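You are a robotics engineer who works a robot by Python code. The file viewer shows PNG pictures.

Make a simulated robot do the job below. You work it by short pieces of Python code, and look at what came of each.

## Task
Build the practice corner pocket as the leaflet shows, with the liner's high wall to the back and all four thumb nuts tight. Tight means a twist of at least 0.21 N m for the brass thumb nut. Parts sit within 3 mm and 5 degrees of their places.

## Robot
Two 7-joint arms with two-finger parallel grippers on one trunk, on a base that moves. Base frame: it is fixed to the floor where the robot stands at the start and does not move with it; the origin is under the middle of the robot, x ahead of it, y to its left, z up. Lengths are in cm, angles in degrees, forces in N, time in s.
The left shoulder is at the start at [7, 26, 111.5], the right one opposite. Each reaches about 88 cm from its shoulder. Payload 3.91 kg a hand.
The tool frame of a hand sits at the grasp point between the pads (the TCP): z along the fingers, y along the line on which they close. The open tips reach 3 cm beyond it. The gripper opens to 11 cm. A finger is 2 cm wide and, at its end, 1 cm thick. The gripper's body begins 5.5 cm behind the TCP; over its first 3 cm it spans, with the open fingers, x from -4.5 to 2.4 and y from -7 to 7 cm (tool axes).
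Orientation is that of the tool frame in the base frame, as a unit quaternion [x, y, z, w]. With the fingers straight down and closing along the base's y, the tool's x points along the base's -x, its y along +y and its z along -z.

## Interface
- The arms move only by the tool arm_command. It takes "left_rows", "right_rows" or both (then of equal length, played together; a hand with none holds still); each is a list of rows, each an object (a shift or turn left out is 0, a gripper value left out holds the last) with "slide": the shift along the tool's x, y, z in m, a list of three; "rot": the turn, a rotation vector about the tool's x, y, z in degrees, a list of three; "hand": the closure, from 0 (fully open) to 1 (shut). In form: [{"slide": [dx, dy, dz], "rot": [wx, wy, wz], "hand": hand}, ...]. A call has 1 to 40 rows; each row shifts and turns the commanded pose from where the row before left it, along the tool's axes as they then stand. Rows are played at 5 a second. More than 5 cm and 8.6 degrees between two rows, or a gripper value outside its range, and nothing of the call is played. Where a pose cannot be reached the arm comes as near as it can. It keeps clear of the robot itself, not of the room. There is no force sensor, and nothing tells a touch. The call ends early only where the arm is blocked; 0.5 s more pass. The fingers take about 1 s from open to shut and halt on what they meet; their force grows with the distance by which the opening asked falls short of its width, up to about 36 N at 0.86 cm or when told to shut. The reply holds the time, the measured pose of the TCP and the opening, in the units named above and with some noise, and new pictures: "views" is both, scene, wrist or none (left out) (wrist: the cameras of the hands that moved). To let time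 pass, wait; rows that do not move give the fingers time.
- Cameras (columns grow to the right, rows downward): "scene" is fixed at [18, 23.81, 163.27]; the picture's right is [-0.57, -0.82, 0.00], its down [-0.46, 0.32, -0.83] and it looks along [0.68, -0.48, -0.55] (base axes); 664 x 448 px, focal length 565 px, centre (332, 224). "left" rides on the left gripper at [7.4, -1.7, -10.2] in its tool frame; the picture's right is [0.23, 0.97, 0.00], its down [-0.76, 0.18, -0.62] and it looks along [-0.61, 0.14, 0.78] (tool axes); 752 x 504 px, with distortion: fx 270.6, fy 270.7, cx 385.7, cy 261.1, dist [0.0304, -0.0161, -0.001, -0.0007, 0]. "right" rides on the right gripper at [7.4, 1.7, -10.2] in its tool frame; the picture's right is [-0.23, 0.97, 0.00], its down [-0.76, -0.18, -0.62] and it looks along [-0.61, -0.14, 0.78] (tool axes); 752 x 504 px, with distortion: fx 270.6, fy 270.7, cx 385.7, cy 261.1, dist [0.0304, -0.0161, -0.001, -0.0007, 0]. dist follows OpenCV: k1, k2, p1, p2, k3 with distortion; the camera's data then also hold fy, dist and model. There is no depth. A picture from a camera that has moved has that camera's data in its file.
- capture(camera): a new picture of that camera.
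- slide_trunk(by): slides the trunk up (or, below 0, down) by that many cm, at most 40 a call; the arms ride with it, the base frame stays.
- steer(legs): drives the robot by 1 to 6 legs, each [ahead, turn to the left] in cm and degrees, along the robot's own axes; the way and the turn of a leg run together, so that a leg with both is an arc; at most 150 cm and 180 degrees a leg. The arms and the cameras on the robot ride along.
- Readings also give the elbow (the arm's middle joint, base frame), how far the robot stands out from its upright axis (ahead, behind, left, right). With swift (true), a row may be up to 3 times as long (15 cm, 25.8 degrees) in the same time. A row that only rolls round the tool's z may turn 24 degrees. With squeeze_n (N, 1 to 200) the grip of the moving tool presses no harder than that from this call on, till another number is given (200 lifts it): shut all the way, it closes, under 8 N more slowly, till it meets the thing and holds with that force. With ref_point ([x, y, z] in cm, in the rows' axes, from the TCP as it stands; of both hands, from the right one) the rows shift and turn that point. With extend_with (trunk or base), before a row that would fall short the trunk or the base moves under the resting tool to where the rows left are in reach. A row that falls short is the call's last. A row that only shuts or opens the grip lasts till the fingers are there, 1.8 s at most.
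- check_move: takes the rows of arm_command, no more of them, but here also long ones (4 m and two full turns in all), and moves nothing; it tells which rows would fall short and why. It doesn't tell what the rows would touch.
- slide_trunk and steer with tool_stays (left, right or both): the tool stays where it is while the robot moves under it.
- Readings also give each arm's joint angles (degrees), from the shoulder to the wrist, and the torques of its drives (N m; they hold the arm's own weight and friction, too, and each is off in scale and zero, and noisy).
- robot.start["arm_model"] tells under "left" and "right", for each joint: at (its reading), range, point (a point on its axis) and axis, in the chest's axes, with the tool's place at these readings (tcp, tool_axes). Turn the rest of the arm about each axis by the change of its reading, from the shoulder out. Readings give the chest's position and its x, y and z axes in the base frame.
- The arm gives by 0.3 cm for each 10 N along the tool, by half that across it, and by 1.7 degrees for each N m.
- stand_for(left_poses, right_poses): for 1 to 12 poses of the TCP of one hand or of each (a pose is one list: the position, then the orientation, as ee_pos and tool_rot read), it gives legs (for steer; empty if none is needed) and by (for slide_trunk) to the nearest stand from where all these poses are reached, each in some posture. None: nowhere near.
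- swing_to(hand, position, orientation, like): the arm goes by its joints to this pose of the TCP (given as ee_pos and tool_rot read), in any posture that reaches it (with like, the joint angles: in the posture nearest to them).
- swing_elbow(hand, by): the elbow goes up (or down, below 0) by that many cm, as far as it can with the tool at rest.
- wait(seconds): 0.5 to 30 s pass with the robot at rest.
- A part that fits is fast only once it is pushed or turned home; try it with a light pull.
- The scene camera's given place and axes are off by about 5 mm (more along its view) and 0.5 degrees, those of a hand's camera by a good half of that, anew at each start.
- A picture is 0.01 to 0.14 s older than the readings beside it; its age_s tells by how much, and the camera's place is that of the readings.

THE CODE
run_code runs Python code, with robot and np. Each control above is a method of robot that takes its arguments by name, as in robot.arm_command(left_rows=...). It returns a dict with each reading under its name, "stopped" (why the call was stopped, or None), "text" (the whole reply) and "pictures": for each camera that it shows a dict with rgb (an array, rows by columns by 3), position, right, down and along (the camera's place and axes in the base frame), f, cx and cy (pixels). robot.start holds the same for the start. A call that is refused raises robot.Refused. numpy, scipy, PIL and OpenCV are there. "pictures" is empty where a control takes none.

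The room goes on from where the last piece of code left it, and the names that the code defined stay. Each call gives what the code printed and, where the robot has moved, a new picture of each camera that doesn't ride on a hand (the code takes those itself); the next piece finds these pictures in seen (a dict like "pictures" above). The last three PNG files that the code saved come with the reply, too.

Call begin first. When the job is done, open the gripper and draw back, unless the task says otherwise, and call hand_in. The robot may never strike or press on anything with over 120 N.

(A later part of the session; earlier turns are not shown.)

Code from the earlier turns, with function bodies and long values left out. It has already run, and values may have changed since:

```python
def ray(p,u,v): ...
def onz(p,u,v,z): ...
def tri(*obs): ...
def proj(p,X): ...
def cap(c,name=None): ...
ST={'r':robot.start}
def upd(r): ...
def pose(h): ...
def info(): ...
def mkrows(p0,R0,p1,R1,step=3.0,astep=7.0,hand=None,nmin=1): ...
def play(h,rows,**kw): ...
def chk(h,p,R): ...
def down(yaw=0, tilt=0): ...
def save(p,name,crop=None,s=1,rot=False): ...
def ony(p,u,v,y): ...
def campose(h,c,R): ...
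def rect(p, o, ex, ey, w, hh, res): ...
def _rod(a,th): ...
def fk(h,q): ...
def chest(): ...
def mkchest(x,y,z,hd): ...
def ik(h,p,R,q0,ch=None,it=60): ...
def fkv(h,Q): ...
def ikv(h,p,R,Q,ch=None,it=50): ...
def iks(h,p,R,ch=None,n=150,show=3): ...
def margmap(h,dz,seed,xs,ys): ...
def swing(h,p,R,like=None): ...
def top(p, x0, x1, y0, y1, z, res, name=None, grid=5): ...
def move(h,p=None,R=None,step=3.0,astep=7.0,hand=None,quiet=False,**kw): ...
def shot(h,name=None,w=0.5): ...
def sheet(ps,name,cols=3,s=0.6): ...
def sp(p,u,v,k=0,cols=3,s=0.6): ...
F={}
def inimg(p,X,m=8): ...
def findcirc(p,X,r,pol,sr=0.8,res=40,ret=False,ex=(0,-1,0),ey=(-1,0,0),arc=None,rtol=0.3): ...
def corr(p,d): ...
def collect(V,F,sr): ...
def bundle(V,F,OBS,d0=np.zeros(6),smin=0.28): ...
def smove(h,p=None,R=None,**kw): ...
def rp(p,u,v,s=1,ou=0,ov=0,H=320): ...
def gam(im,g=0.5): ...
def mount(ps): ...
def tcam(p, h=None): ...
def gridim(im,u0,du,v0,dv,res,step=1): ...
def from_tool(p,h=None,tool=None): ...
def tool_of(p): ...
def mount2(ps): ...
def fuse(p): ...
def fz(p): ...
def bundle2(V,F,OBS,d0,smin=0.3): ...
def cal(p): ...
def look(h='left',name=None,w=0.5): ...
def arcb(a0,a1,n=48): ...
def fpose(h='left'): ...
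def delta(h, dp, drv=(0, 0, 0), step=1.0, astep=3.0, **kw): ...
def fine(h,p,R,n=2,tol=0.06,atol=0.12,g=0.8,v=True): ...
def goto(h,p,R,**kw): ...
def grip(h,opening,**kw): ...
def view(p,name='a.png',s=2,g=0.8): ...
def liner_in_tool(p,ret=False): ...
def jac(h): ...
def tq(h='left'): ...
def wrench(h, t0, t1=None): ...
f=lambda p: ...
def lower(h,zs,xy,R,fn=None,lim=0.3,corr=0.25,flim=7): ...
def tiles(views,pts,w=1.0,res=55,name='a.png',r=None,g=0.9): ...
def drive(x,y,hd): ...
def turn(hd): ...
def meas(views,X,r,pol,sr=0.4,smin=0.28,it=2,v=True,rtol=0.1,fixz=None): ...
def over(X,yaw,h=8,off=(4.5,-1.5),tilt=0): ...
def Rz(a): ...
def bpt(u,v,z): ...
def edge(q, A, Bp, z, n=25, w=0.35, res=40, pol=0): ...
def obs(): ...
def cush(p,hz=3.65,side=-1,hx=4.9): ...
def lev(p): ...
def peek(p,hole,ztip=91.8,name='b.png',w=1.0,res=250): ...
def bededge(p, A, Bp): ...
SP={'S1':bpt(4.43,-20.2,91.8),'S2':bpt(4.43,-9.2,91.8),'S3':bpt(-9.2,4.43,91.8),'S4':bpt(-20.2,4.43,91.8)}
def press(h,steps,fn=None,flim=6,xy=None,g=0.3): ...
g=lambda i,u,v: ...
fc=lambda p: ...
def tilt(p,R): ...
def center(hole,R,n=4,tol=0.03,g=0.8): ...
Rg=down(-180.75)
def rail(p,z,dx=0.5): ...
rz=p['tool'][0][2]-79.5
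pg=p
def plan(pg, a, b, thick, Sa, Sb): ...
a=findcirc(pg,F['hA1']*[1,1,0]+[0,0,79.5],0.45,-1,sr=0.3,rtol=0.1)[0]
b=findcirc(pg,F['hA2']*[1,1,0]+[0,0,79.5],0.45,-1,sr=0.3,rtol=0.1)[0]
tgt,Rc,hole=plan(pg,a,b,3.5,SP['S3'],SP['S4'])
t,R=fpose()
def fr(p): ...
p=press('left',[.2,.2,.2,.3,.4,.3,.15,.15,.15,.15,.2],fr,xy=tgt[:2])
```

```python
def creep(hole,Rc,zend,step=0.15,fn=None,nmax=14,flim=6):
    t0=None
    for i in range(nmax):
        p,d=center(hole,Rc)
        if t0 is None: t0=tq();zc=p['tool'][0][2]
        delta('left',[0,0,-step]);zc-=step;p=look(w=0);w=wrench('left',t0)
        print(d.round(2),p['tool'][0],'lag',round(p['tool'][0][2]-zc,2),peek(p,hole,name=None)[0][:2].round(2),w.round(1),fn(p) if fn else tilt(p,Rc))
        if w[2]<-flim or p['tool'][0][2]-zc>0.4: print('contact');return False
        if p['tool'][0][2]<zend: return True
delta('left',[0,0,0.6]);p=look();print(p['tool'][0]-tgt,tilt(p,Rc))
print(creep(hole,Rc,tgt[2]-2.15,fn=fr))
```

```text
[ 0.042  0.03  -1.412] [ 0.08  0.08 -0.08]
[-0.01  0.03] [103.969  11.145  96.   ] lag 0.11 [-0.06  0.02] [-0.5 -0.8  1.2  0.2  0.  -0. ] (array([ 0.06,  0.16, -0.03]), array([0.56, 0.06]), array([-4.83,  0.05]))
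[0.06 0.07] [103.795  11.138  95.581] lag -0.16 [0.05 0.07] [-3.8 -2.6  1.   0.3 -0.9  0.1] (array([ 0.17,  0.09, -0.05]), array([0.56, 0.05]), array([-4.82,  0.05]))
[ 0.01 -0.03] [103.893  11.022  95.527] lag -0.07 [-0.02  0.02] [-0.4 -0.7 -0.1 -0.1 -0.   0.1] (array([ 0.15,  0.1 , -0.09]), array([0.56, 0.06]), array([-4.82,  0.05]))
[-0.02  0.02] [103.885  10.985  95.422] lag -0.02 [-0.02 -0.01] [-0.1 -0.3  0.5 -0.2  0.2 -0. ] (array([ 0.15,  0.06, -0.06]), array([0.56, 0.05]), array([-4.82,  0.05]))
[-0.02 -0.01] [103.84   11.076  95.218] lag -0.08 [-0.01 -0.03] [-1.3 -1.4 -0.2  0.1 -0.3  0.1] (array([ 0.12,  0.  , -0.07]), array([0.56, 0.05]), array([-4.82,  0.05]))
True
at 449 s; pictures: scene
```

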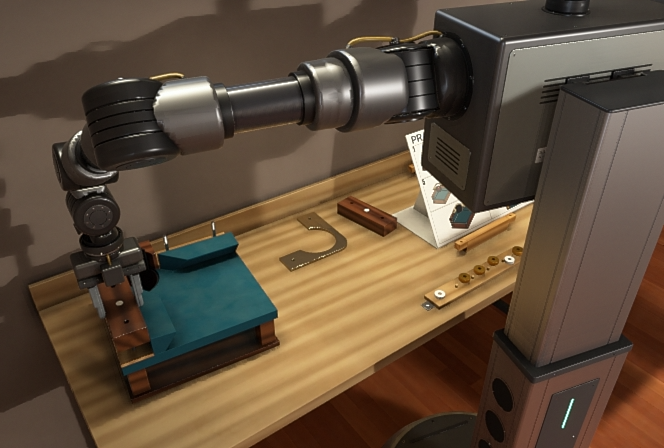

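```python
p=press('left',[.5,.6,.5,.3,.2],fr)
def ease_open(h,o0,o1,n=8):
    return upd(robot.arm_command(**{h+'_rows':[{'hand':float(1-o/11)} for o in np.linspace(o0,o1,n)]}))
ease_open('left',5.0,6.0);grip('left',7.0)
p=look();print(p['tool'][0]);view(p,'a.png')
for z in [90.0,90.3]:
    D,r,s=findcirc(p,[*((SP['S3']+SP['S4'])[:2]/2),z],0.67,1,sr=0.5);print(z,D-(SP['S3']+SP['S4'])/2,r)
```

```text
[103.884  11.032  94.779] lag 0.06 W [-0.9 -2.8 -0.5  0.1 -0.3  0. ] (array([ 0.19,  0.12, -0.1 ]), array([0.56, 0.05]), array([-4.86,  0.05]))
[103.806  11.019  94.096] lag -0.02 W [-3.4 -1.2  2.3  0.3 -0.9  0. ] (array([ 0.09,  0.05, -0.09]), array([0.56, 0.05]), array([-4.84,  0.01]))
[103.847  11.107  93.671] lag 0.05 W [-1.   1.1 -0.2 -0.3 -0.3 -0. ] (array([ 0.09,  0.06, -0.01]), array([0.56, 0.05]), array([-4.7,  0.1]))
[103.727  11.003  93.392] lag 0.07 W [-2.3 -0.4 -1.5 -0.2 -0.2 -0. ] (array([ 0.15, -0.03, -0.01]), array([0.56, 0.05]), array([-4.89,  0.13]))
[103.842  10.993  93.353] lag 0.23 W [-3.7 -2.5  0.4  0.2 -0.4 -0. ] (array([ 0.05, -0.03,  0.  ]), array([0.56, 0.05]), array([-4.6, -0.3]))
opening 6.95
[103.703  10.973  93.245]
90.0 [-0.224 -0.092 -1.8  ] 0.6531257617073118
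90.3 [-0.073 -0.068 -1.5  ] 0.6390739315480859
at 457 s; pictures: scene, a.png
```

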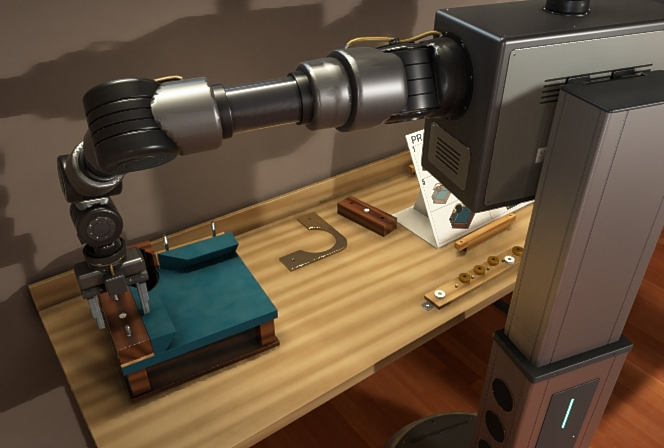

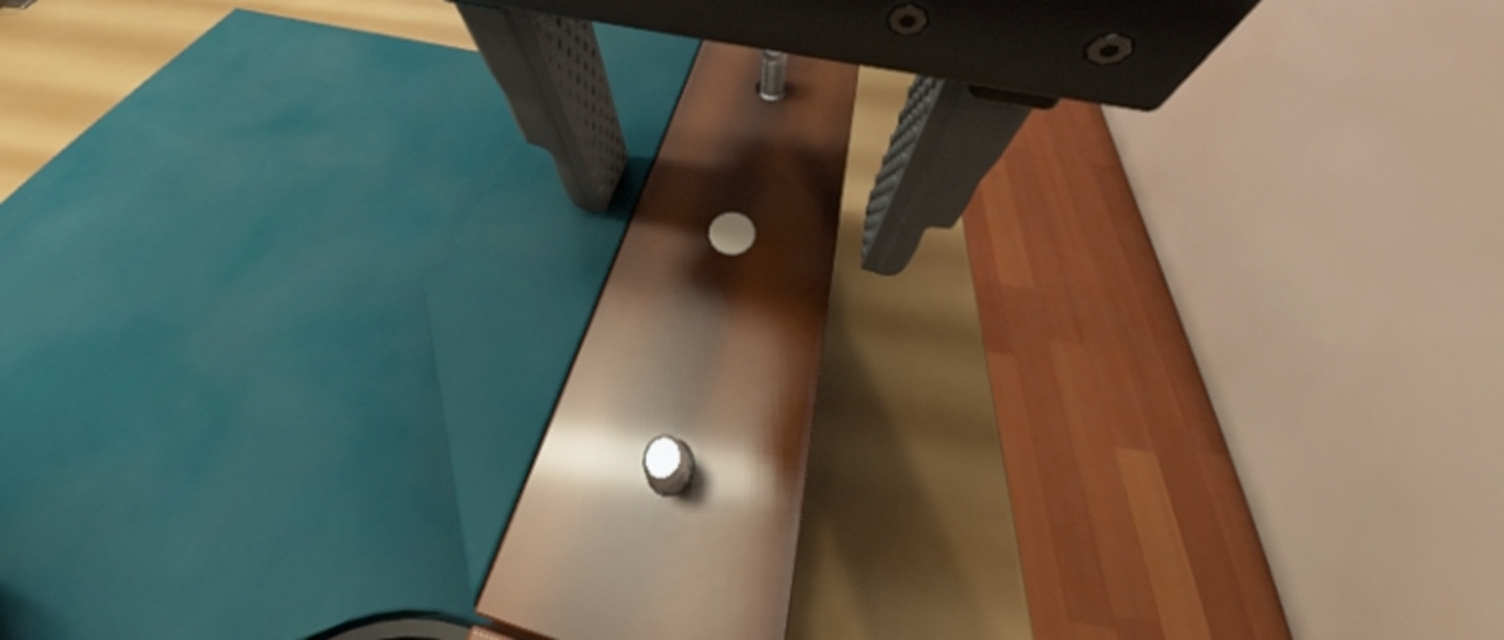

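```python
delta('left',[0,0,7],step=2);vs=[look()]
smove('left',[104,3,100],down(-250));vs.append(look())
smove('left',[108,4,100],down(-110));vs.append(look())
print('rail dot',end=' ');meas(vs,[104.5,11.04,90.0],0.67,1)
smove('left',[116,-35,102],down(-168))
smove('left',[119.8,-57.5,93],down(-168));p=look();print(p['q'],ST['r']['left_elbow'])
a=meas([p],F['hB1'],0.45,-1,fixz=79.5);b=meas([p],F['hB2'],0.45,-1,fixz=79.5);view(p,'a.png')
```

```text
rail dot [104.447  10.98   90.048] n 3 res [0.01 0.05 0.04] r 0.653
[83.6, 8.8, -112.6, 78.9, -66.0, -1.9, 6.7] [115.48, -36.36, 129.19]
[125.577 -58.331  79.5  ] n 1 res [0.] r 0.465
[114.84 -60.53  79.5 ] n 1 res [0.] r 0.405
at 474 s; pictures: scene, a.png
```

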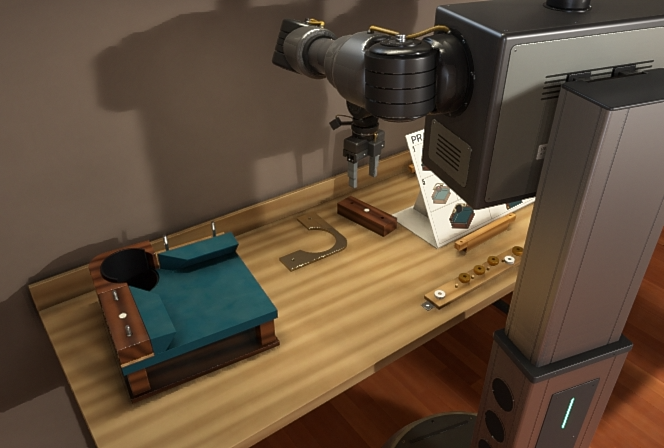

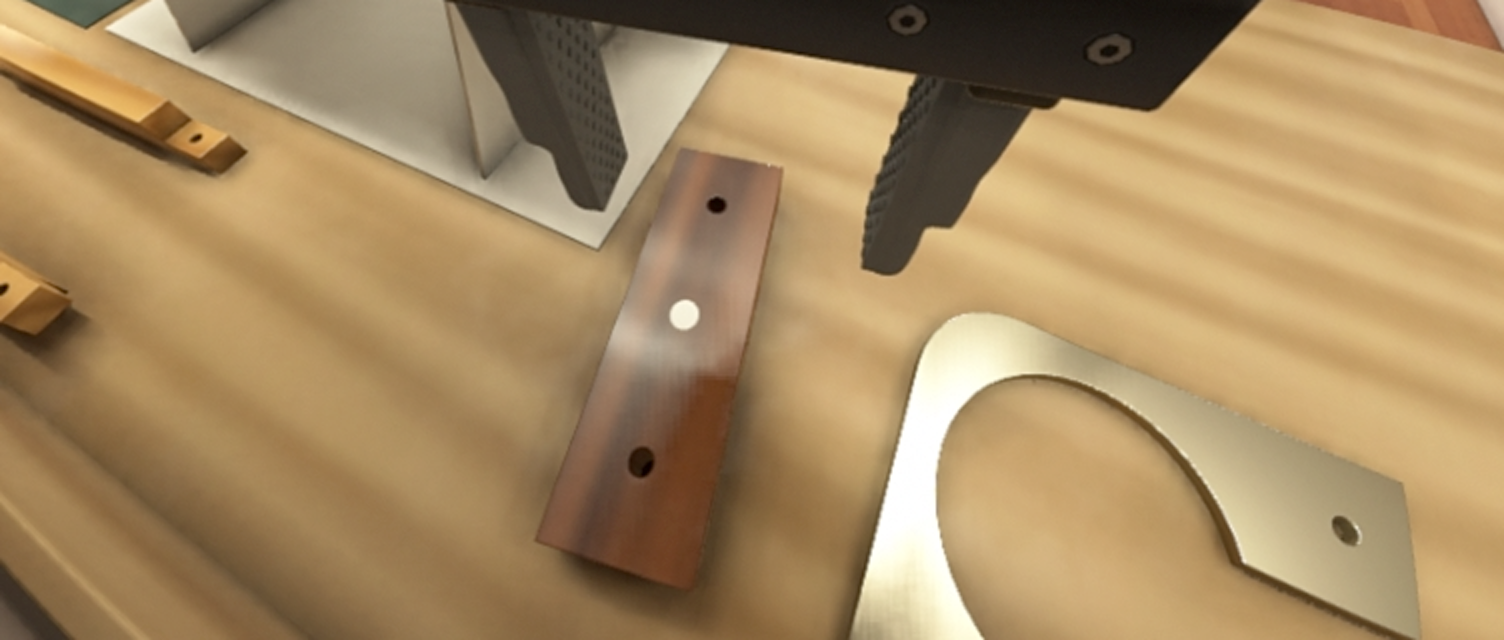

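```python
ang=np.degrees(np.arctan2(*(a-b)[1::-1]));Rg=down(ang-180);G=(a+b)[:2]/2-0.5*Rg.apply([1,0,0])[:2];print(ang,G)
def links(h,p,R):
    Q,e,m,el=ikv(h,p,R,np.array([ST['r'][h+'_joint angles']]));x,T,pts,axs=fk(h,Q[0]);c,C=chest();return Q[0],pts@C.T+c
edgeL=np.linspace([101,-66,76],[114.5,-66,102.9],30)
for z in [88,81.65]:
    q,pts=links('left',[*G,z],Rg);print(q.round(0),pts[3:].round(1).tolist(),[np.linalg.norm(edgeL-x,axis=1).min().round(1) for x in pts[3:]])
grip('left',7.2)
goto('left',[*G,85],Rg)
t,R=fpose();delta('left',np.array([*G,81.65])-t,np.degrees((Rg*R.inv()).as_rotvec())*0.5,step=1.0)
p=look();print(p['tool'][0],tilt(p,Rg));rz=p['tool'][0][2]-79.5;rail(p,rz);view(p,'a.png')
```

```text
11.577109647844825 [119.718 -59.531]
[  79.    3. -116.   69.  -61.   -1.    3.] [[113.9, -39.9, 126.0], [119.8, -59.5, 114.7], [119.7, -59.5, 107.0], [119.7, -59.5, 101.5]] [np.float64(34.9), np.float64(14.5), np.float64(9.3), np.float64(8.4)]
[  69.    1. -112.   55.  -60.   -5.   -8.] [[111.6, -41.0, 120.1], [120.3, -59.3, 108.4], [119.7, -59.5, 100.6], [119.7, -59.5, 95.1]] [np.float64(30.5), np.float64(10.4), np.float64(8.6), np.float64(10.4)]
opening 7.75
at [119.574 -59.685  85.06 ] err [-0.144 -0.154  0.06 ] ang [ 0.429  0.187 -0.321]
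[119.778 -59.627  81.668] [ 0.19 -0.33  0.2 ]
dot [ 0.538 -0.021] 0.642 near [ 6.036 -0.002] 0.49 far [-4.971 -0.04 ] 0.49 edges [ 2.76  1.29 -2.81  1.  ]
at 479 s; pictures: scene, a.png
```

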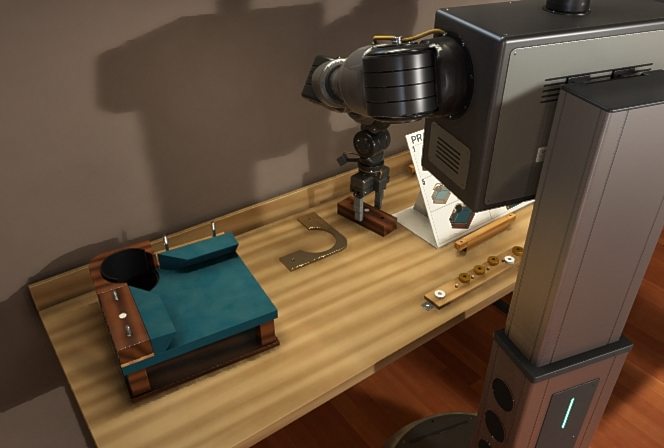

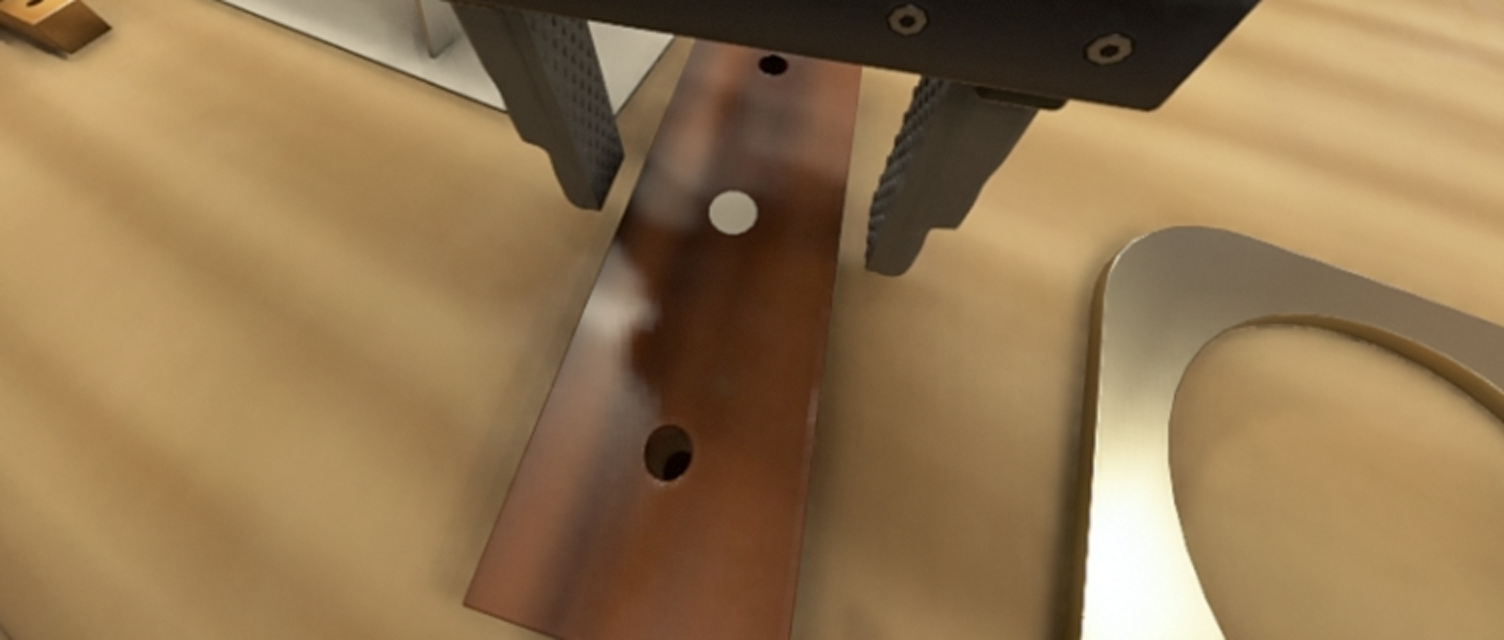

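```python
grip('left',5.9);grip('left',4.0)
p=look();pg=p;print(p['tool'][0],tilt(p,Rg));rail(p,rz)
a=findcirc(pg,a,0.45,-1,sr=0.3,rtol=0.1)[0];b=findcirc(pg,b,0.45,-1,sr=0.3,rtol=0.1)[0];print(a,b,np.linalg.norm(a-b))
delta('left',[0,0,1.5],step=0.5);p=look();D=rail(p,rz)[0];assert abs(D[0]-0.54)<0.1
smove('left',[120,-56,88],Rg,step=2)
tgt,Rc,hole=plan(pg,a,b,3.5,SP['S1'],SP['S2']);print(tgt,Rc.as_euler('xyz',True),hole)
smove('left',[117,-40,102],down(-200),step=2.5,astep=5)
smove('left',tgt+[0,0,4],Rc,step=2.5,astep=5);print(ST['r']['left_joint angles'],ST['r']['left_elbow'])
goto('left',tgt+[0,0,1.2],Rc)
t,R=fpose();delta('left',tgt+[0,0,0.3]-t,np.degrees((Rc*R.inv()).as_rotvec())*0.6,step=0.5)
p=look();print(p['tool'][0]-tgt,tilt(p,Rc));rail(p,rz)
print(peek(p,hole)[:2]);view(p,'a.png')
```

```text
opening 5.84
opening 5.58
[119.786 -59.667  81.649] [ 0.24 -0.26  0.2 ]
dot [0.505 0.04 ] 0.643 near [6.012 0.049] 0.49 far [-5.008  0.023] 0.49 edges [ 2.82  1.25 -2.75  0.98]
[125.691 -58.48   79.5  ] [114.942 -60.691  79.5  ] 10.974206543245806
dot [0.506 0.04 ] 0.643 near [6.012 0.048] 0.45 far [-5.011  0.023] 0.51 edges [ 2.82  1.33 -2.58 -0.04]
[121.796  -9.325  97.449] [-179.818   -0.298  -95.315] [5.993 0.061 5.681]
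[103.6, 70.1, -124.4, 92.3, -67.8, 3.8, -149.5] [101.24, -0.46, 136.54]
at [121.766  -9.214  98.726] err [-0.031  0.11   0.076] ang [0.254 0.184 0.29 ]
[-0.004  0.109  0.324] [ 0.05 -0.13 -0.18]
dot [0.501 0.046] 0.651 near [6.035 0.05 ] 0.64 far [-4.993  0.046] 0.39 edges [ 2.84 -0.32 -2.73  0.67]
(array([-0.085,  0.21 ,  0.317]), np.float64(0.2651735693857319))
at 494 s; pictures: scene, b.png, a.png
```

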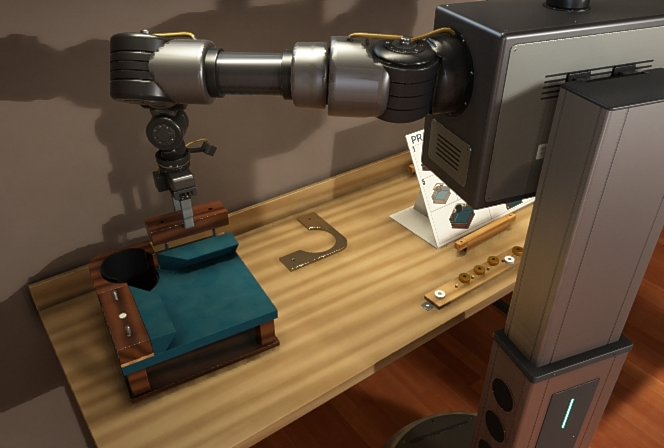

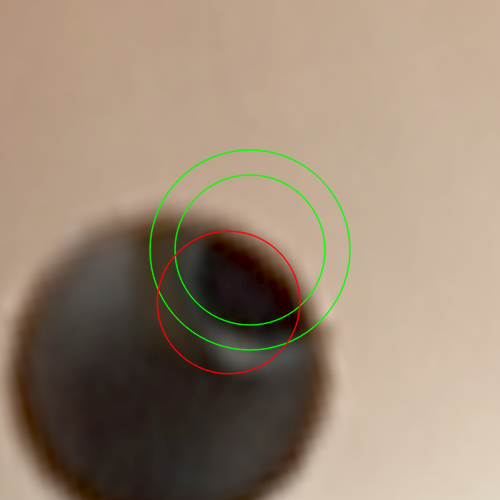

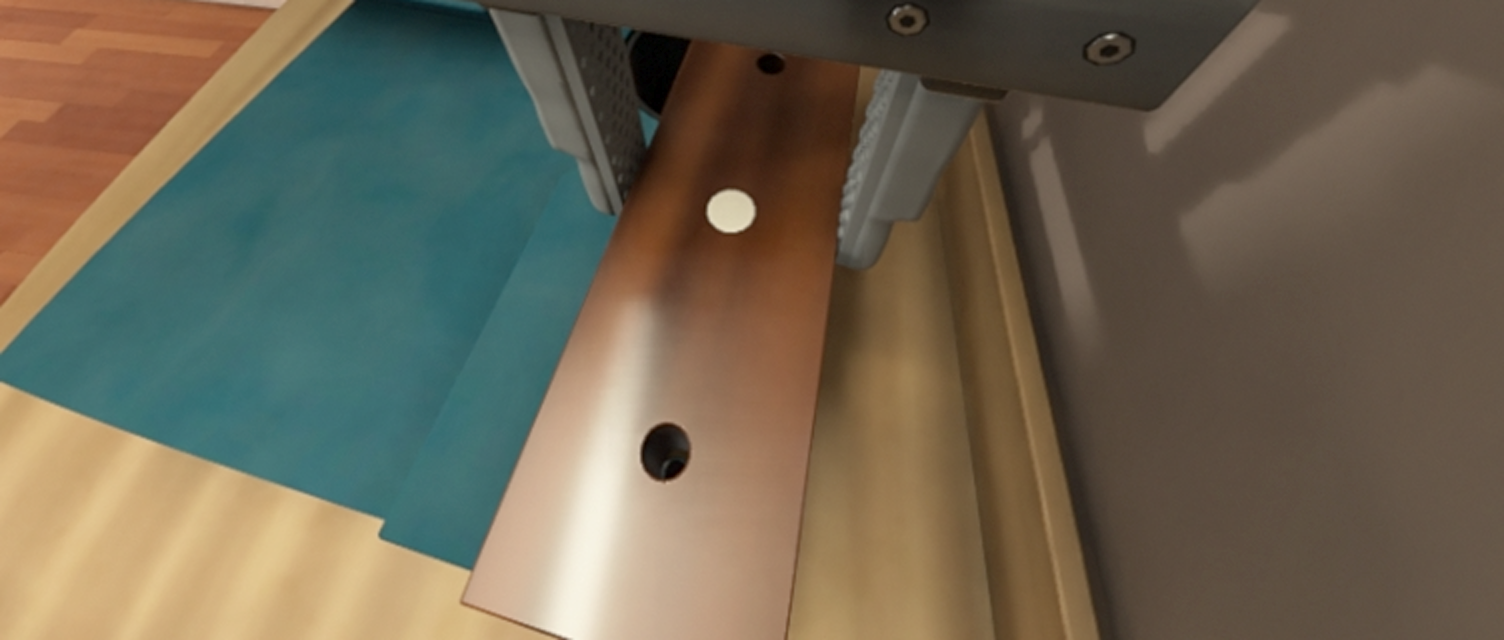

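```python
def fr(p):
    q=tcam(p);D=findcirc(q,[0.5,0.05,rz],0.67,1,sr=0.4,rtol=0.1)[0];b=findcirc(q,D-[5.5,0,0],0.45,-1,sr=0.3,rtol=0.1)[0]
    return tilt(p,Rc),D[:2].round(2),b[:2].round(2)
delta('left',lev(p)[2]@[0.07,0.02,0],[0,0,0.1])
p=press('left',[.2,.2,.2,.3,.4,.3],fr,xy=tgt[:2]);print(p['tool'][0]-tgt,peek(p,hole)[:2])
```

```text
[121.767  -9.309  97.571] lag 0.01 W [ 2.8 -1.  -1.4  0.3  0.8 -0. ] (array([ 0.02, -0.13, -0.19]), array([0.5 , 0.05]), array([-4.99,  0.04]))
[121.833  -9.303  97.353] lag -0.0 W [ 2.3 -0.3 -0.9  0.1  0.6 -0. ] (array([ 0.04, -0.18, -0.2 ]), array([0.5 , 0.05]), array([-4.99,  0.05]))
[121.849  -9.211  97.207] lag 0.05 W [ 4.4  0.1 -2.9  0.1  1.  -0.1] (array([ 0.08, -0.14, -0.18]), array([0.5 , 0.05]), array([-4.98,  0.05]))
[121.803  -9.429  96.936] lag 0.08 W [ 3.2  0.  -1.7 -0.   0.7 -0. ] (array([ 0.06,  0.02, -0.06]), array([0.5 , 0.05]), array([-4.99,  0.05]))
[121.78   -9.345  96.552] lag 0.1 W [-0.2  0.9 -0.5 -0.2 -0.2 -0. ] (array([ 0.  , -0.23, -0.21]), array([0.5 , 0.05]), array([-4.99,  0.04]))
[121.785  -9.274  96.323] lag 0.17 W [ 4.1  1.3 -1.5 -0.2  1.  -0. ] (array([ 0.09, -0.05, -0.09]), array([0.5 , 0.05]), array([-4.99,  0.05]))
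[-0.011  0.051 -1.127] (array([-0.049,  0.063, -1.136]), np.float64(0.3857011823321982))
at 498 s; pictures: scene, b.png
```

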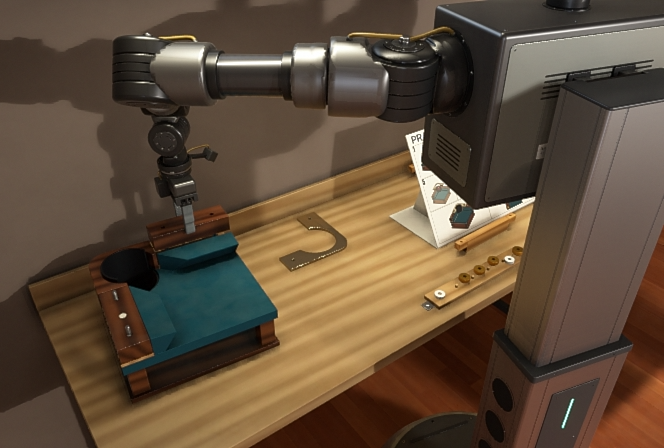

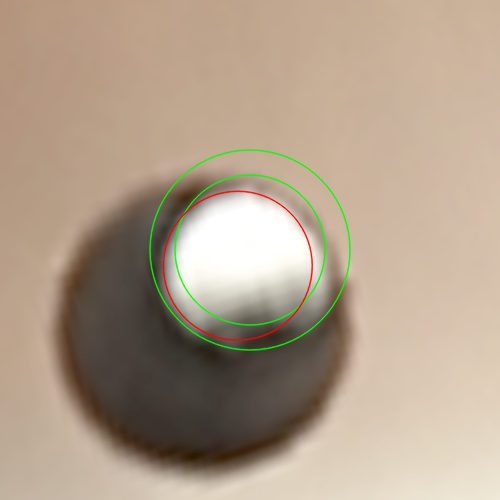

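```python
ok=creep(hole,Rc,tgt[2]-2.15,fn=fr);print(ok,peek(look(),hole)[:2])
```

```text
[-0.02  0.04] [121.774  -9.259  95.986] lag -0.01 [0.02 0.06] [ 1.1 -0.3 -2.1  0.1  0.2 -0. ] (array([-0.05, -0.2 , -0.16]), array([0.5 , 0.05]), array([-4.99,  0.05]))
[-0.02 -0.01] [121.666  -9.19   96.038] lag 0.19 [ 0.04 -0.01] [-4.1 -0.3  0.4 -0.1 -0.4  0. ] (array([ 0.05, -0.29, -0.07]), array([0.5 , 0.05]), array([-4.99,  0.05]))
[ 0.03 -0.03] [121.754  -9.216  95.781] lag 0.09 [ 0.02 -0.01] [ 2.2  1.4 -3.3 -0.1  0.6  0. ] (array([-0.15,  0.29, -0.11]), array([0.5 , 0.05]), array([-4.99,  0.06]))
[ 0.02 -0.01] [121.744  -9.236  95.554] lag 0.01 [ 0.03 -0.01] [-0.2  2.4 -1.6 -0.5 -0.2 -0.1] (array([ 0.04,  0.24, -0.12]), array([0.5 , 0.05]), array([-4.99,  0.05]))
[0.02 0.  ] [121.654  -9.261  95.507] lag 0.11 [-0.01 -0.03] [-0.2 -0.6 -1.4  0.1 -0.1  0.1] (array([-0.11,  0.35, -0.06]), array([0.5 , 0.05]), array([-4.99,  0.05]))
[ 0.   -0.02] [121.654  -9.309  95.333] lag 0.09 [-0.02 -0.04] [-1.9  0.   0.3 -0.1 -0.2  0. ] (array([-0.05,  0.1 , -0.1 ]), array([0.5 , 0.04]), array([-4.99,  0.05]))
[0.02 0.  ] [121.657  -9.289  95.319] lag 0.22 [0.02 0.  ] [-1.   1.1 -0.4 -0.3 -0.2  0. ] (array([-0.09,  0.27, -0.11]), array([0.5 , 0.05]), array([-4.99,  0.05]))
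[0.02 0.  ] [121.726  -9.274  95.145] lag 0.2 [-0.02 -0.02] [-1.4  0.2 -0.7 -0.1 -0.4  0. ] (array([-0.09,  0.3 , -0.11]), array([0.5 , 0.05]), array([-4.99,  0.05]))
True (array([-0.036, -0.025, -2.288]), np.float64(0.43783550886405076))
at 512 s; pictures: scene, b.png
```

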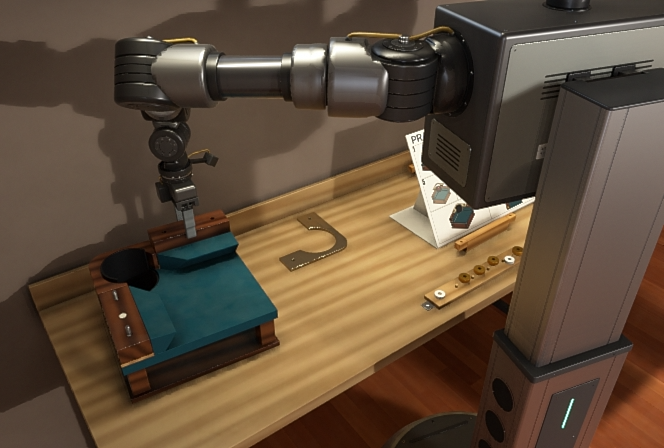

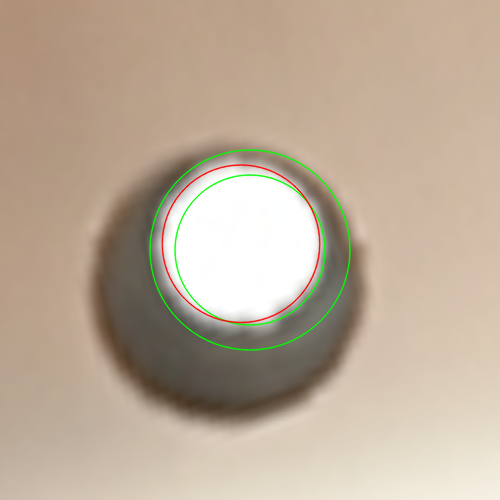

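```python
p=press('left',[.5,.6,.5,.3],fr)
ease_open('left',5.0,6.0);grip('left',7.0)
vs=[look()];view(vs[0],'a.png')
delta('left',[0,0,7],step=2);vs.append(look())
smove('left',[116,-10,100],down(-200));vs.append(look())
smove('left',[118,-12,100],down(-100));vs.append(look())
print('rail dot',end=' ');meas(vs,[*((SP['S1']+SP['S2'])[:2]/2),90.0],0.67,1);print((SP['S1']+SP['S2'])/2)
grip('left',11)
PV=[]
for p_,yaw,tl in [([118,-40,98],-100,-5),([116,-40,96],-180,-5),([121,-40,96],-260,-8),([123,-42,97],-30,-8)]:
    smove('left',p_,down(yaw,tl));PV.append(look())
sheet([top(v,110,135,-53,-28,76.6,28) for v in PV],'b.png',2,1.0)
```

```text
[121.719  -9.25   94.581] lag -0.07 W [ 2.8  1.4 -2.1 -0.2  0.9 -0. ] (array([-0.11,  0.18, -0.13]), array([0.5 , 0.05]), array([-5.04,  0.08]))
[121.756  -9.178  94.076] lag 0.03 W [ 2.6  2.  -1.8 -0.5  0.6 -0.1] (array([-0.11,  0.25, -0.08]), array([0.5 , 0.05]), array([-5.01, -0.35]))
[121.824  -9.381  93.377] lag -0.17 W [-4.4  1.8  2.9 -0.5 -1.2  0. ] (array([-0.07,  0.34, -0.11]), array([0.5 , 0.05]), array([-4.89, -0.3 ]))
[121.755  -9.312  93.12 ] lag -0.13 W [-0.4  2.1 -3.7 -0.6 -0.1  0. ] (array([-0.08,  0.29, -0.11]), array([0.5 , 0.05]), array([-4.66, -0.24]))
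opening 7.01
rail dot [121.669  -9.877  90.223] n 4 res [0.06 0.06 0.04 0.05] r 0.643
[121.719  -9.855  91.8  ]
opening 11.0
Traceback (most recent call last):
  File "code85", line 12, in <module>
    smove('left',p_,down(yaw,tl));PV.append(look())
    ~~~~~^^^^^^^^^^^^^^^^^^^^^^^^
  File "code27", line 5, in smove
    if 'every row' not in t: raise RuntimeError(t)
                             ^^^^^^^^^^^^^^^^^^^^^
RuntimeError: left hand would fall short: row 9, 10, 11, 12, 13 (row 9: joint 3, 7 at its end (1 is at the shoulder); short by 0.2 cm and 3.0 degrees; another posture of the arm reaches the last pose; with extend_with the robot looks for a place from which the rows are in reach)
at 539 s; pictures: scene, a.png
```

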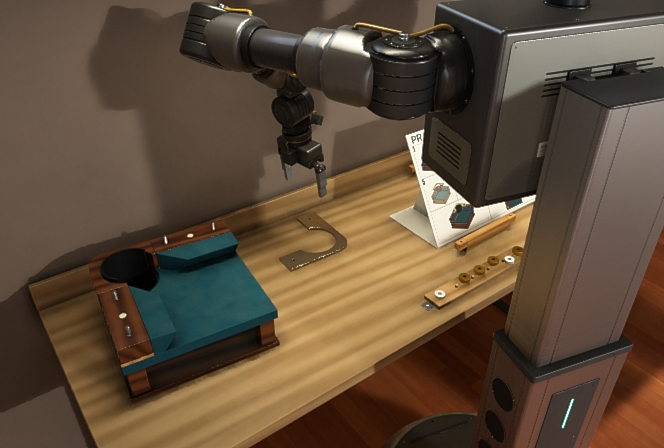

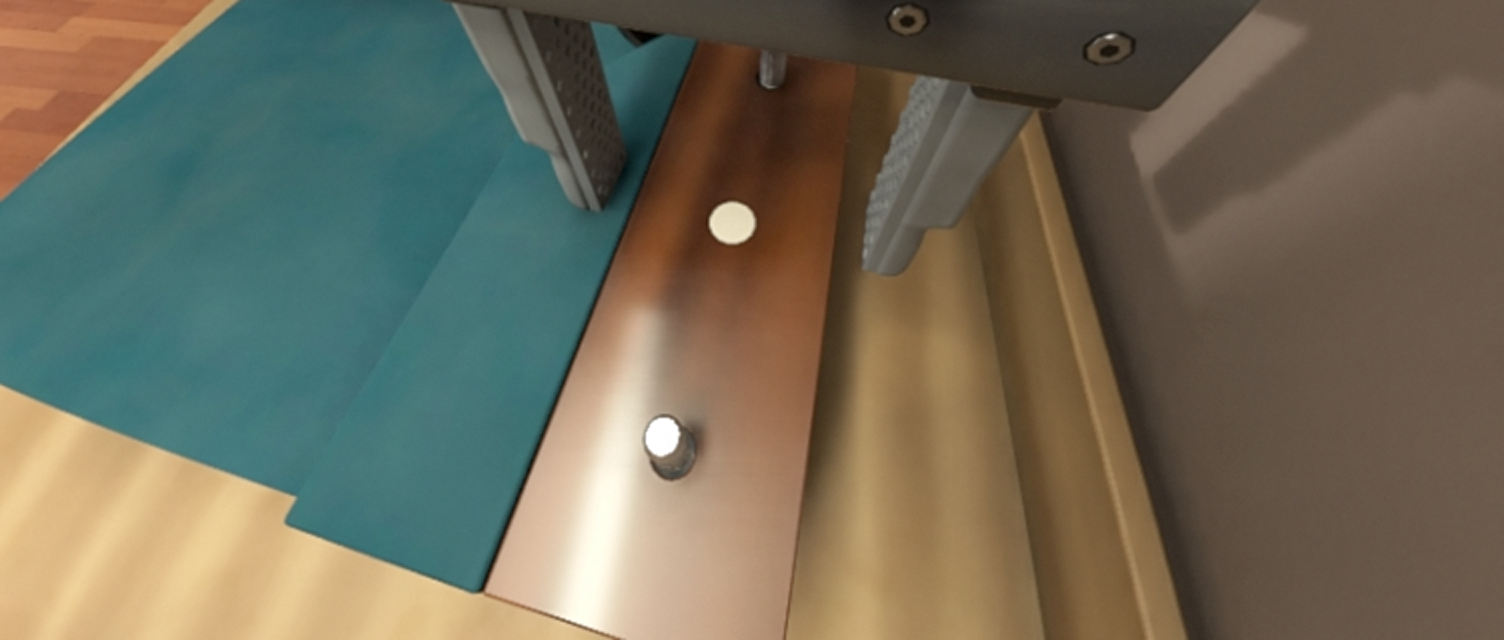

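```python
sheet([gridim(top(v,110,135,-53,-28,76.6,28,grid=0),-28,-1,135,-1,28,2) for v in PV],'b.png',2,1.0)
hP1=meas(PV,F['hP1'],0.46,-1,smin=0.2);hP2=meas(PV,F['hP2'],0.46,-1,smin=0.2);print(np.linalg.norm(hP1-hP2),np.linalg.norm(SP['S2']-SP['S3']))
```

```text
[115.939 -32.886  76.956] n 3 res [0.07 0.08 0.06] r 0.456
[129.24  -46.515  76.92 ] n 3 res [0.08 0.07 0.06] r 0.456
19.04362961464041 19.275730855145287
at 539 s; pictures: b.png
```

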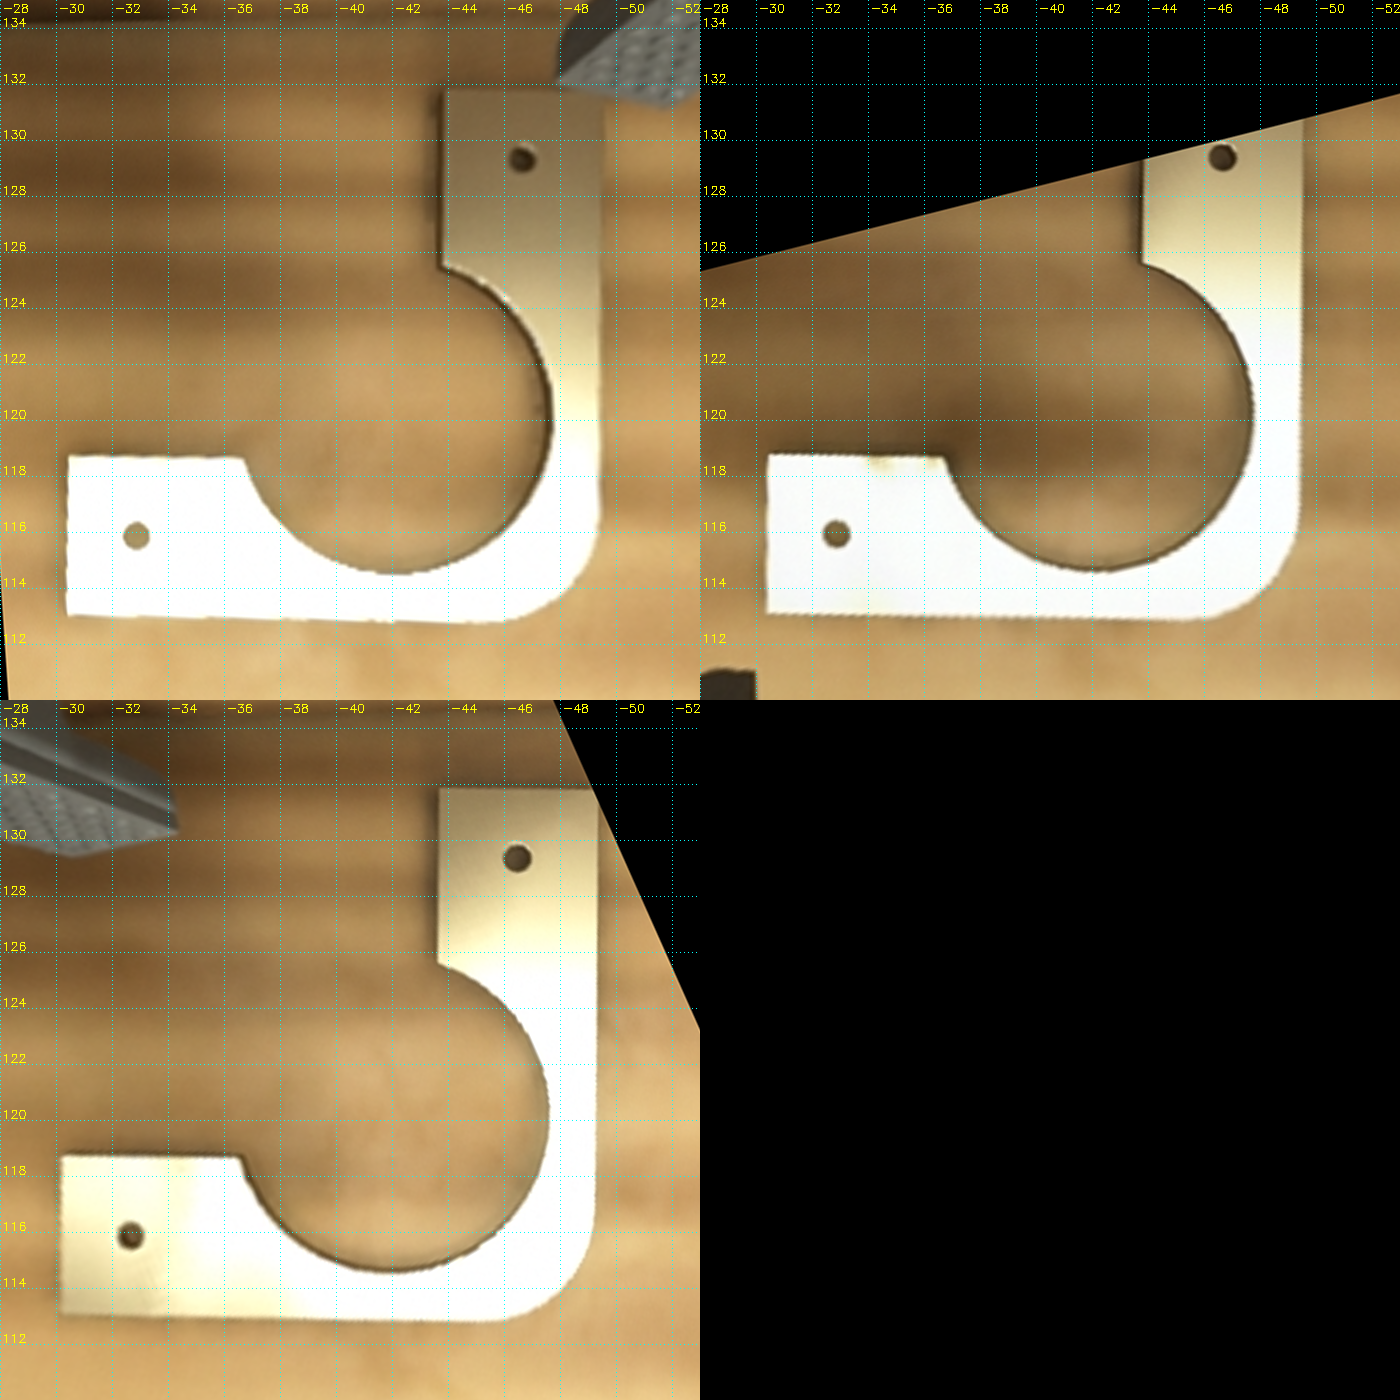

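```python
hP1=meas(PV,F['hP1'],0.46,-1,smin=0.2,fixz=76.7);hP2=meas(PV,F['hP2'],0.46,-1,smin=0.2,fixz=76.7)
d=(hP1-hP2)[:2];print(np.linalg.norm(d));d/=np.linalg.norm(d);nrm=np.array([d[1],-d[0]]);NC=(hP1+hP2)[:2]/2-3.37*nrm;ang=np.degrees(np.arctan2(nrm[1],nrm[0]));print(NC,ang)
for v in PV: print(findcirc(v,[*NC,76.7],5.6,-1,sr=0.3,res=25,arc=arcb(115,335),rtol=0.03))
Rg=down(ang-180);grip('left',7.5)
goto('left',[*NC,82],Rg)
t,R=fpose();delta('left',np.array([*NC,79.6])-t,np.degrees((Rg*R.inv()).as_rotvec())*0.5,step=1.0)
p=look(name='pl0');print(p['tool'][0],tilt(p,Rg));view(p,'a.png')
```

```text
[115.882 -32.878  76.7  ] n 3 res [0.02 0.07 0.15] r 0.459
[129.313 -46.595  76.7  ] n 3 res [0.07 0.05 0.13] r 0.462
19.198280163342062
[120.19  -42.094] 44.39719142296157
(array([120.107, -42.097,  76.7  ]), np.float64(5.588816975377106), np.float64(0.4089027560312825))
(array([120.233, -42.12 ,  76.7  ]), np.float64(5.621106158305792), np.float64(0.46127051140102915))
(array([120.187, -41.988,  76.7  ]), np.float64(5.627150224075357), np.float64(0.42843160353292314))
opening 7.49
at [120.161 -42.244  81.943] err [-0.028 -0.149 -0.057] ang [ 0.007  0.233 -0.204]
[120.351 -42.081  79.593] [ 0.03  0.23 -0.14]
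at 547 s; pictures: scene, a.png
```

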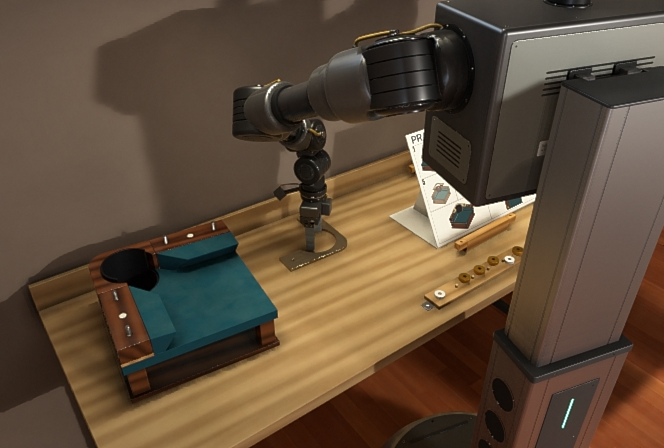

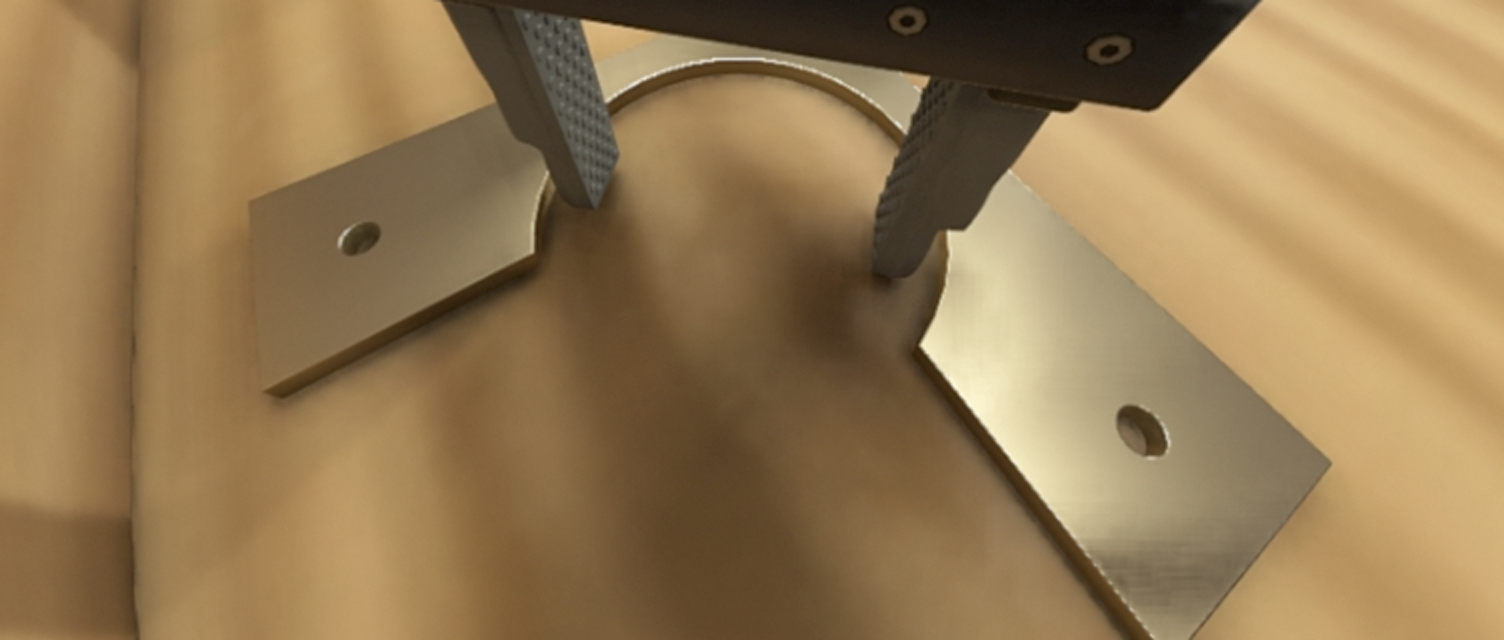

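```python
A=onz(*rp(p,264,391,2),76.7);o,dd=ray(*rp(p,281,396,2));s=(A[:2]-o[:2])@dd[:2]/(dd[:2]@dd[:2]);print('corner',A,o+s*dd)
A=onz(*rp(p,534,253,2),76.7);o,dd=ray(*rp(p,539,263,2));s=(A[:2]-o[:2])@dd[:2]/(dd[:2]@dd[:2]);print('corner',A,o+s*dd)
delta('left',[-0.1,0,0])
p=press('left',[.2,.15,.15,.12,.12,.12],flim=4)
```

```text
corner [131.754 -43.835  76.7  ] [131.74  -43.848  76.127]
corner [125.565 -43.784  76.7  ] [125.597 -43.78   76.116]
[120.232 -42.056  79.372] lag -0.09 W [ 1.7 -0.2 -2.3 -0.1  0.3 -0.1] 
[120.187 -41.954  79.244] lag -0.07 W [ 1.1  1.7 -0.5 -0.6  0.2 -0.1] 
[120.168 -42.037  79.077] lag -0.09 W [ 2.6 -0.8 -2.3  0.2  0.5 -0. ] 
[120.13  -42.105  79.015] lag -0.03 W [ 1.7 -0.2 -1.6 -0.1  0.3 -0.1] 
[120.126 -42.112  78.999] lag 0.07 W [-1.8  2.7 -1.4 -0.8 -0.4 -0. ] 
[120.123 -42.042  79.016] lag 0.21 W [ 0.7 -0.1 -7.2 -0.2  0.2 -0.1] 
contact
at 550 s; pictures: scene
```

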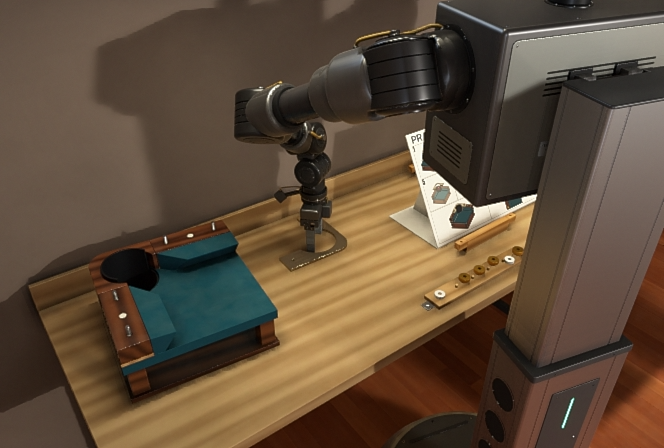

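```python
delta('left',[0,0,0.26]);p=look();print(p['tool'][0],tilt(p,Rg))
def plate(p,z,g=None):
    q=tcam(p);a=findcirc(q,[3.37,9.62,z],0.46,0,sr=0.5,rtol=0.06);b=findcirc(q,[3.37,-9.62,z],0.46,0,sr=0.5,rtol=0.06)
    c=findcirc(q,[0,0,z],5.6,0,sr=0.4,res=25,ex=(1,0,0),ey=(0,1,0),arc=np.linspace(140,220,40),rtol=0.001)
    return a[0][:2].round(2),b[0][:2].round(2),c[0][:2].round(2)
pz=p['tool'][0][2]-76.6;print(pz,plate(p,pz))
for o in [8.6,9.0,9.4,9.8,10.3]: print(o,end=' ');grip('left',o)
p=look();pg=p;print(p['tool'][0],tilt(p,Rg),plate(p,pz));t0=tq()
for i in range(3):
    delta('left',[0,0,0.4]);p=look();print(p['tool'][0],plate(p,pz),wrench('left',t0).round(1),ST['r']['left_opening'])
view(p,'a.png')
```

```text
[120.098 -42.121  79.009] [ 0.02  0.14 -0.14]
2.409406442511667 (array([3.28, 9.81]), array([ 3.24, -9.6 ]), array([-0.22,  0.08]))
8.6 opening 8.59
9.0 opening 8.82
9.4 opening 8.96
9.8 opening 9.09
10.3 opening 9.19
[120.105 -41.943  79.031] [0.07 0.19 0.31] (array([3.18, 9.79]), array([ 3.29, -9.64]), array([-0.24,  0.04]))
[120.211 -42.078  79.266] (array([3.17, 9.8 ]), array([ 3.28, -9.65]), array([-0.26,  0.03])) [-0.1 -0.3  3.3  0.2  0.1  0. ] 9.19
[120.263 -42.031  79.827] (array([3.17, 9.8 ]), array([ 3.28, -9.66]), array([-0.26,  0.04])) [-1.2 -0.   3.4  0.1 -0.1  0. ] 9.19
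[120.218 -41.975  80.155] (array([3.16, 9.8 ]), array([ 3.28, -9.65]), array([-0.26,  0.03])) [ 0.2 -1.   3.   0.4  0.2  0. ] 9.19
at 580 s; pictures: scene, a.png
```

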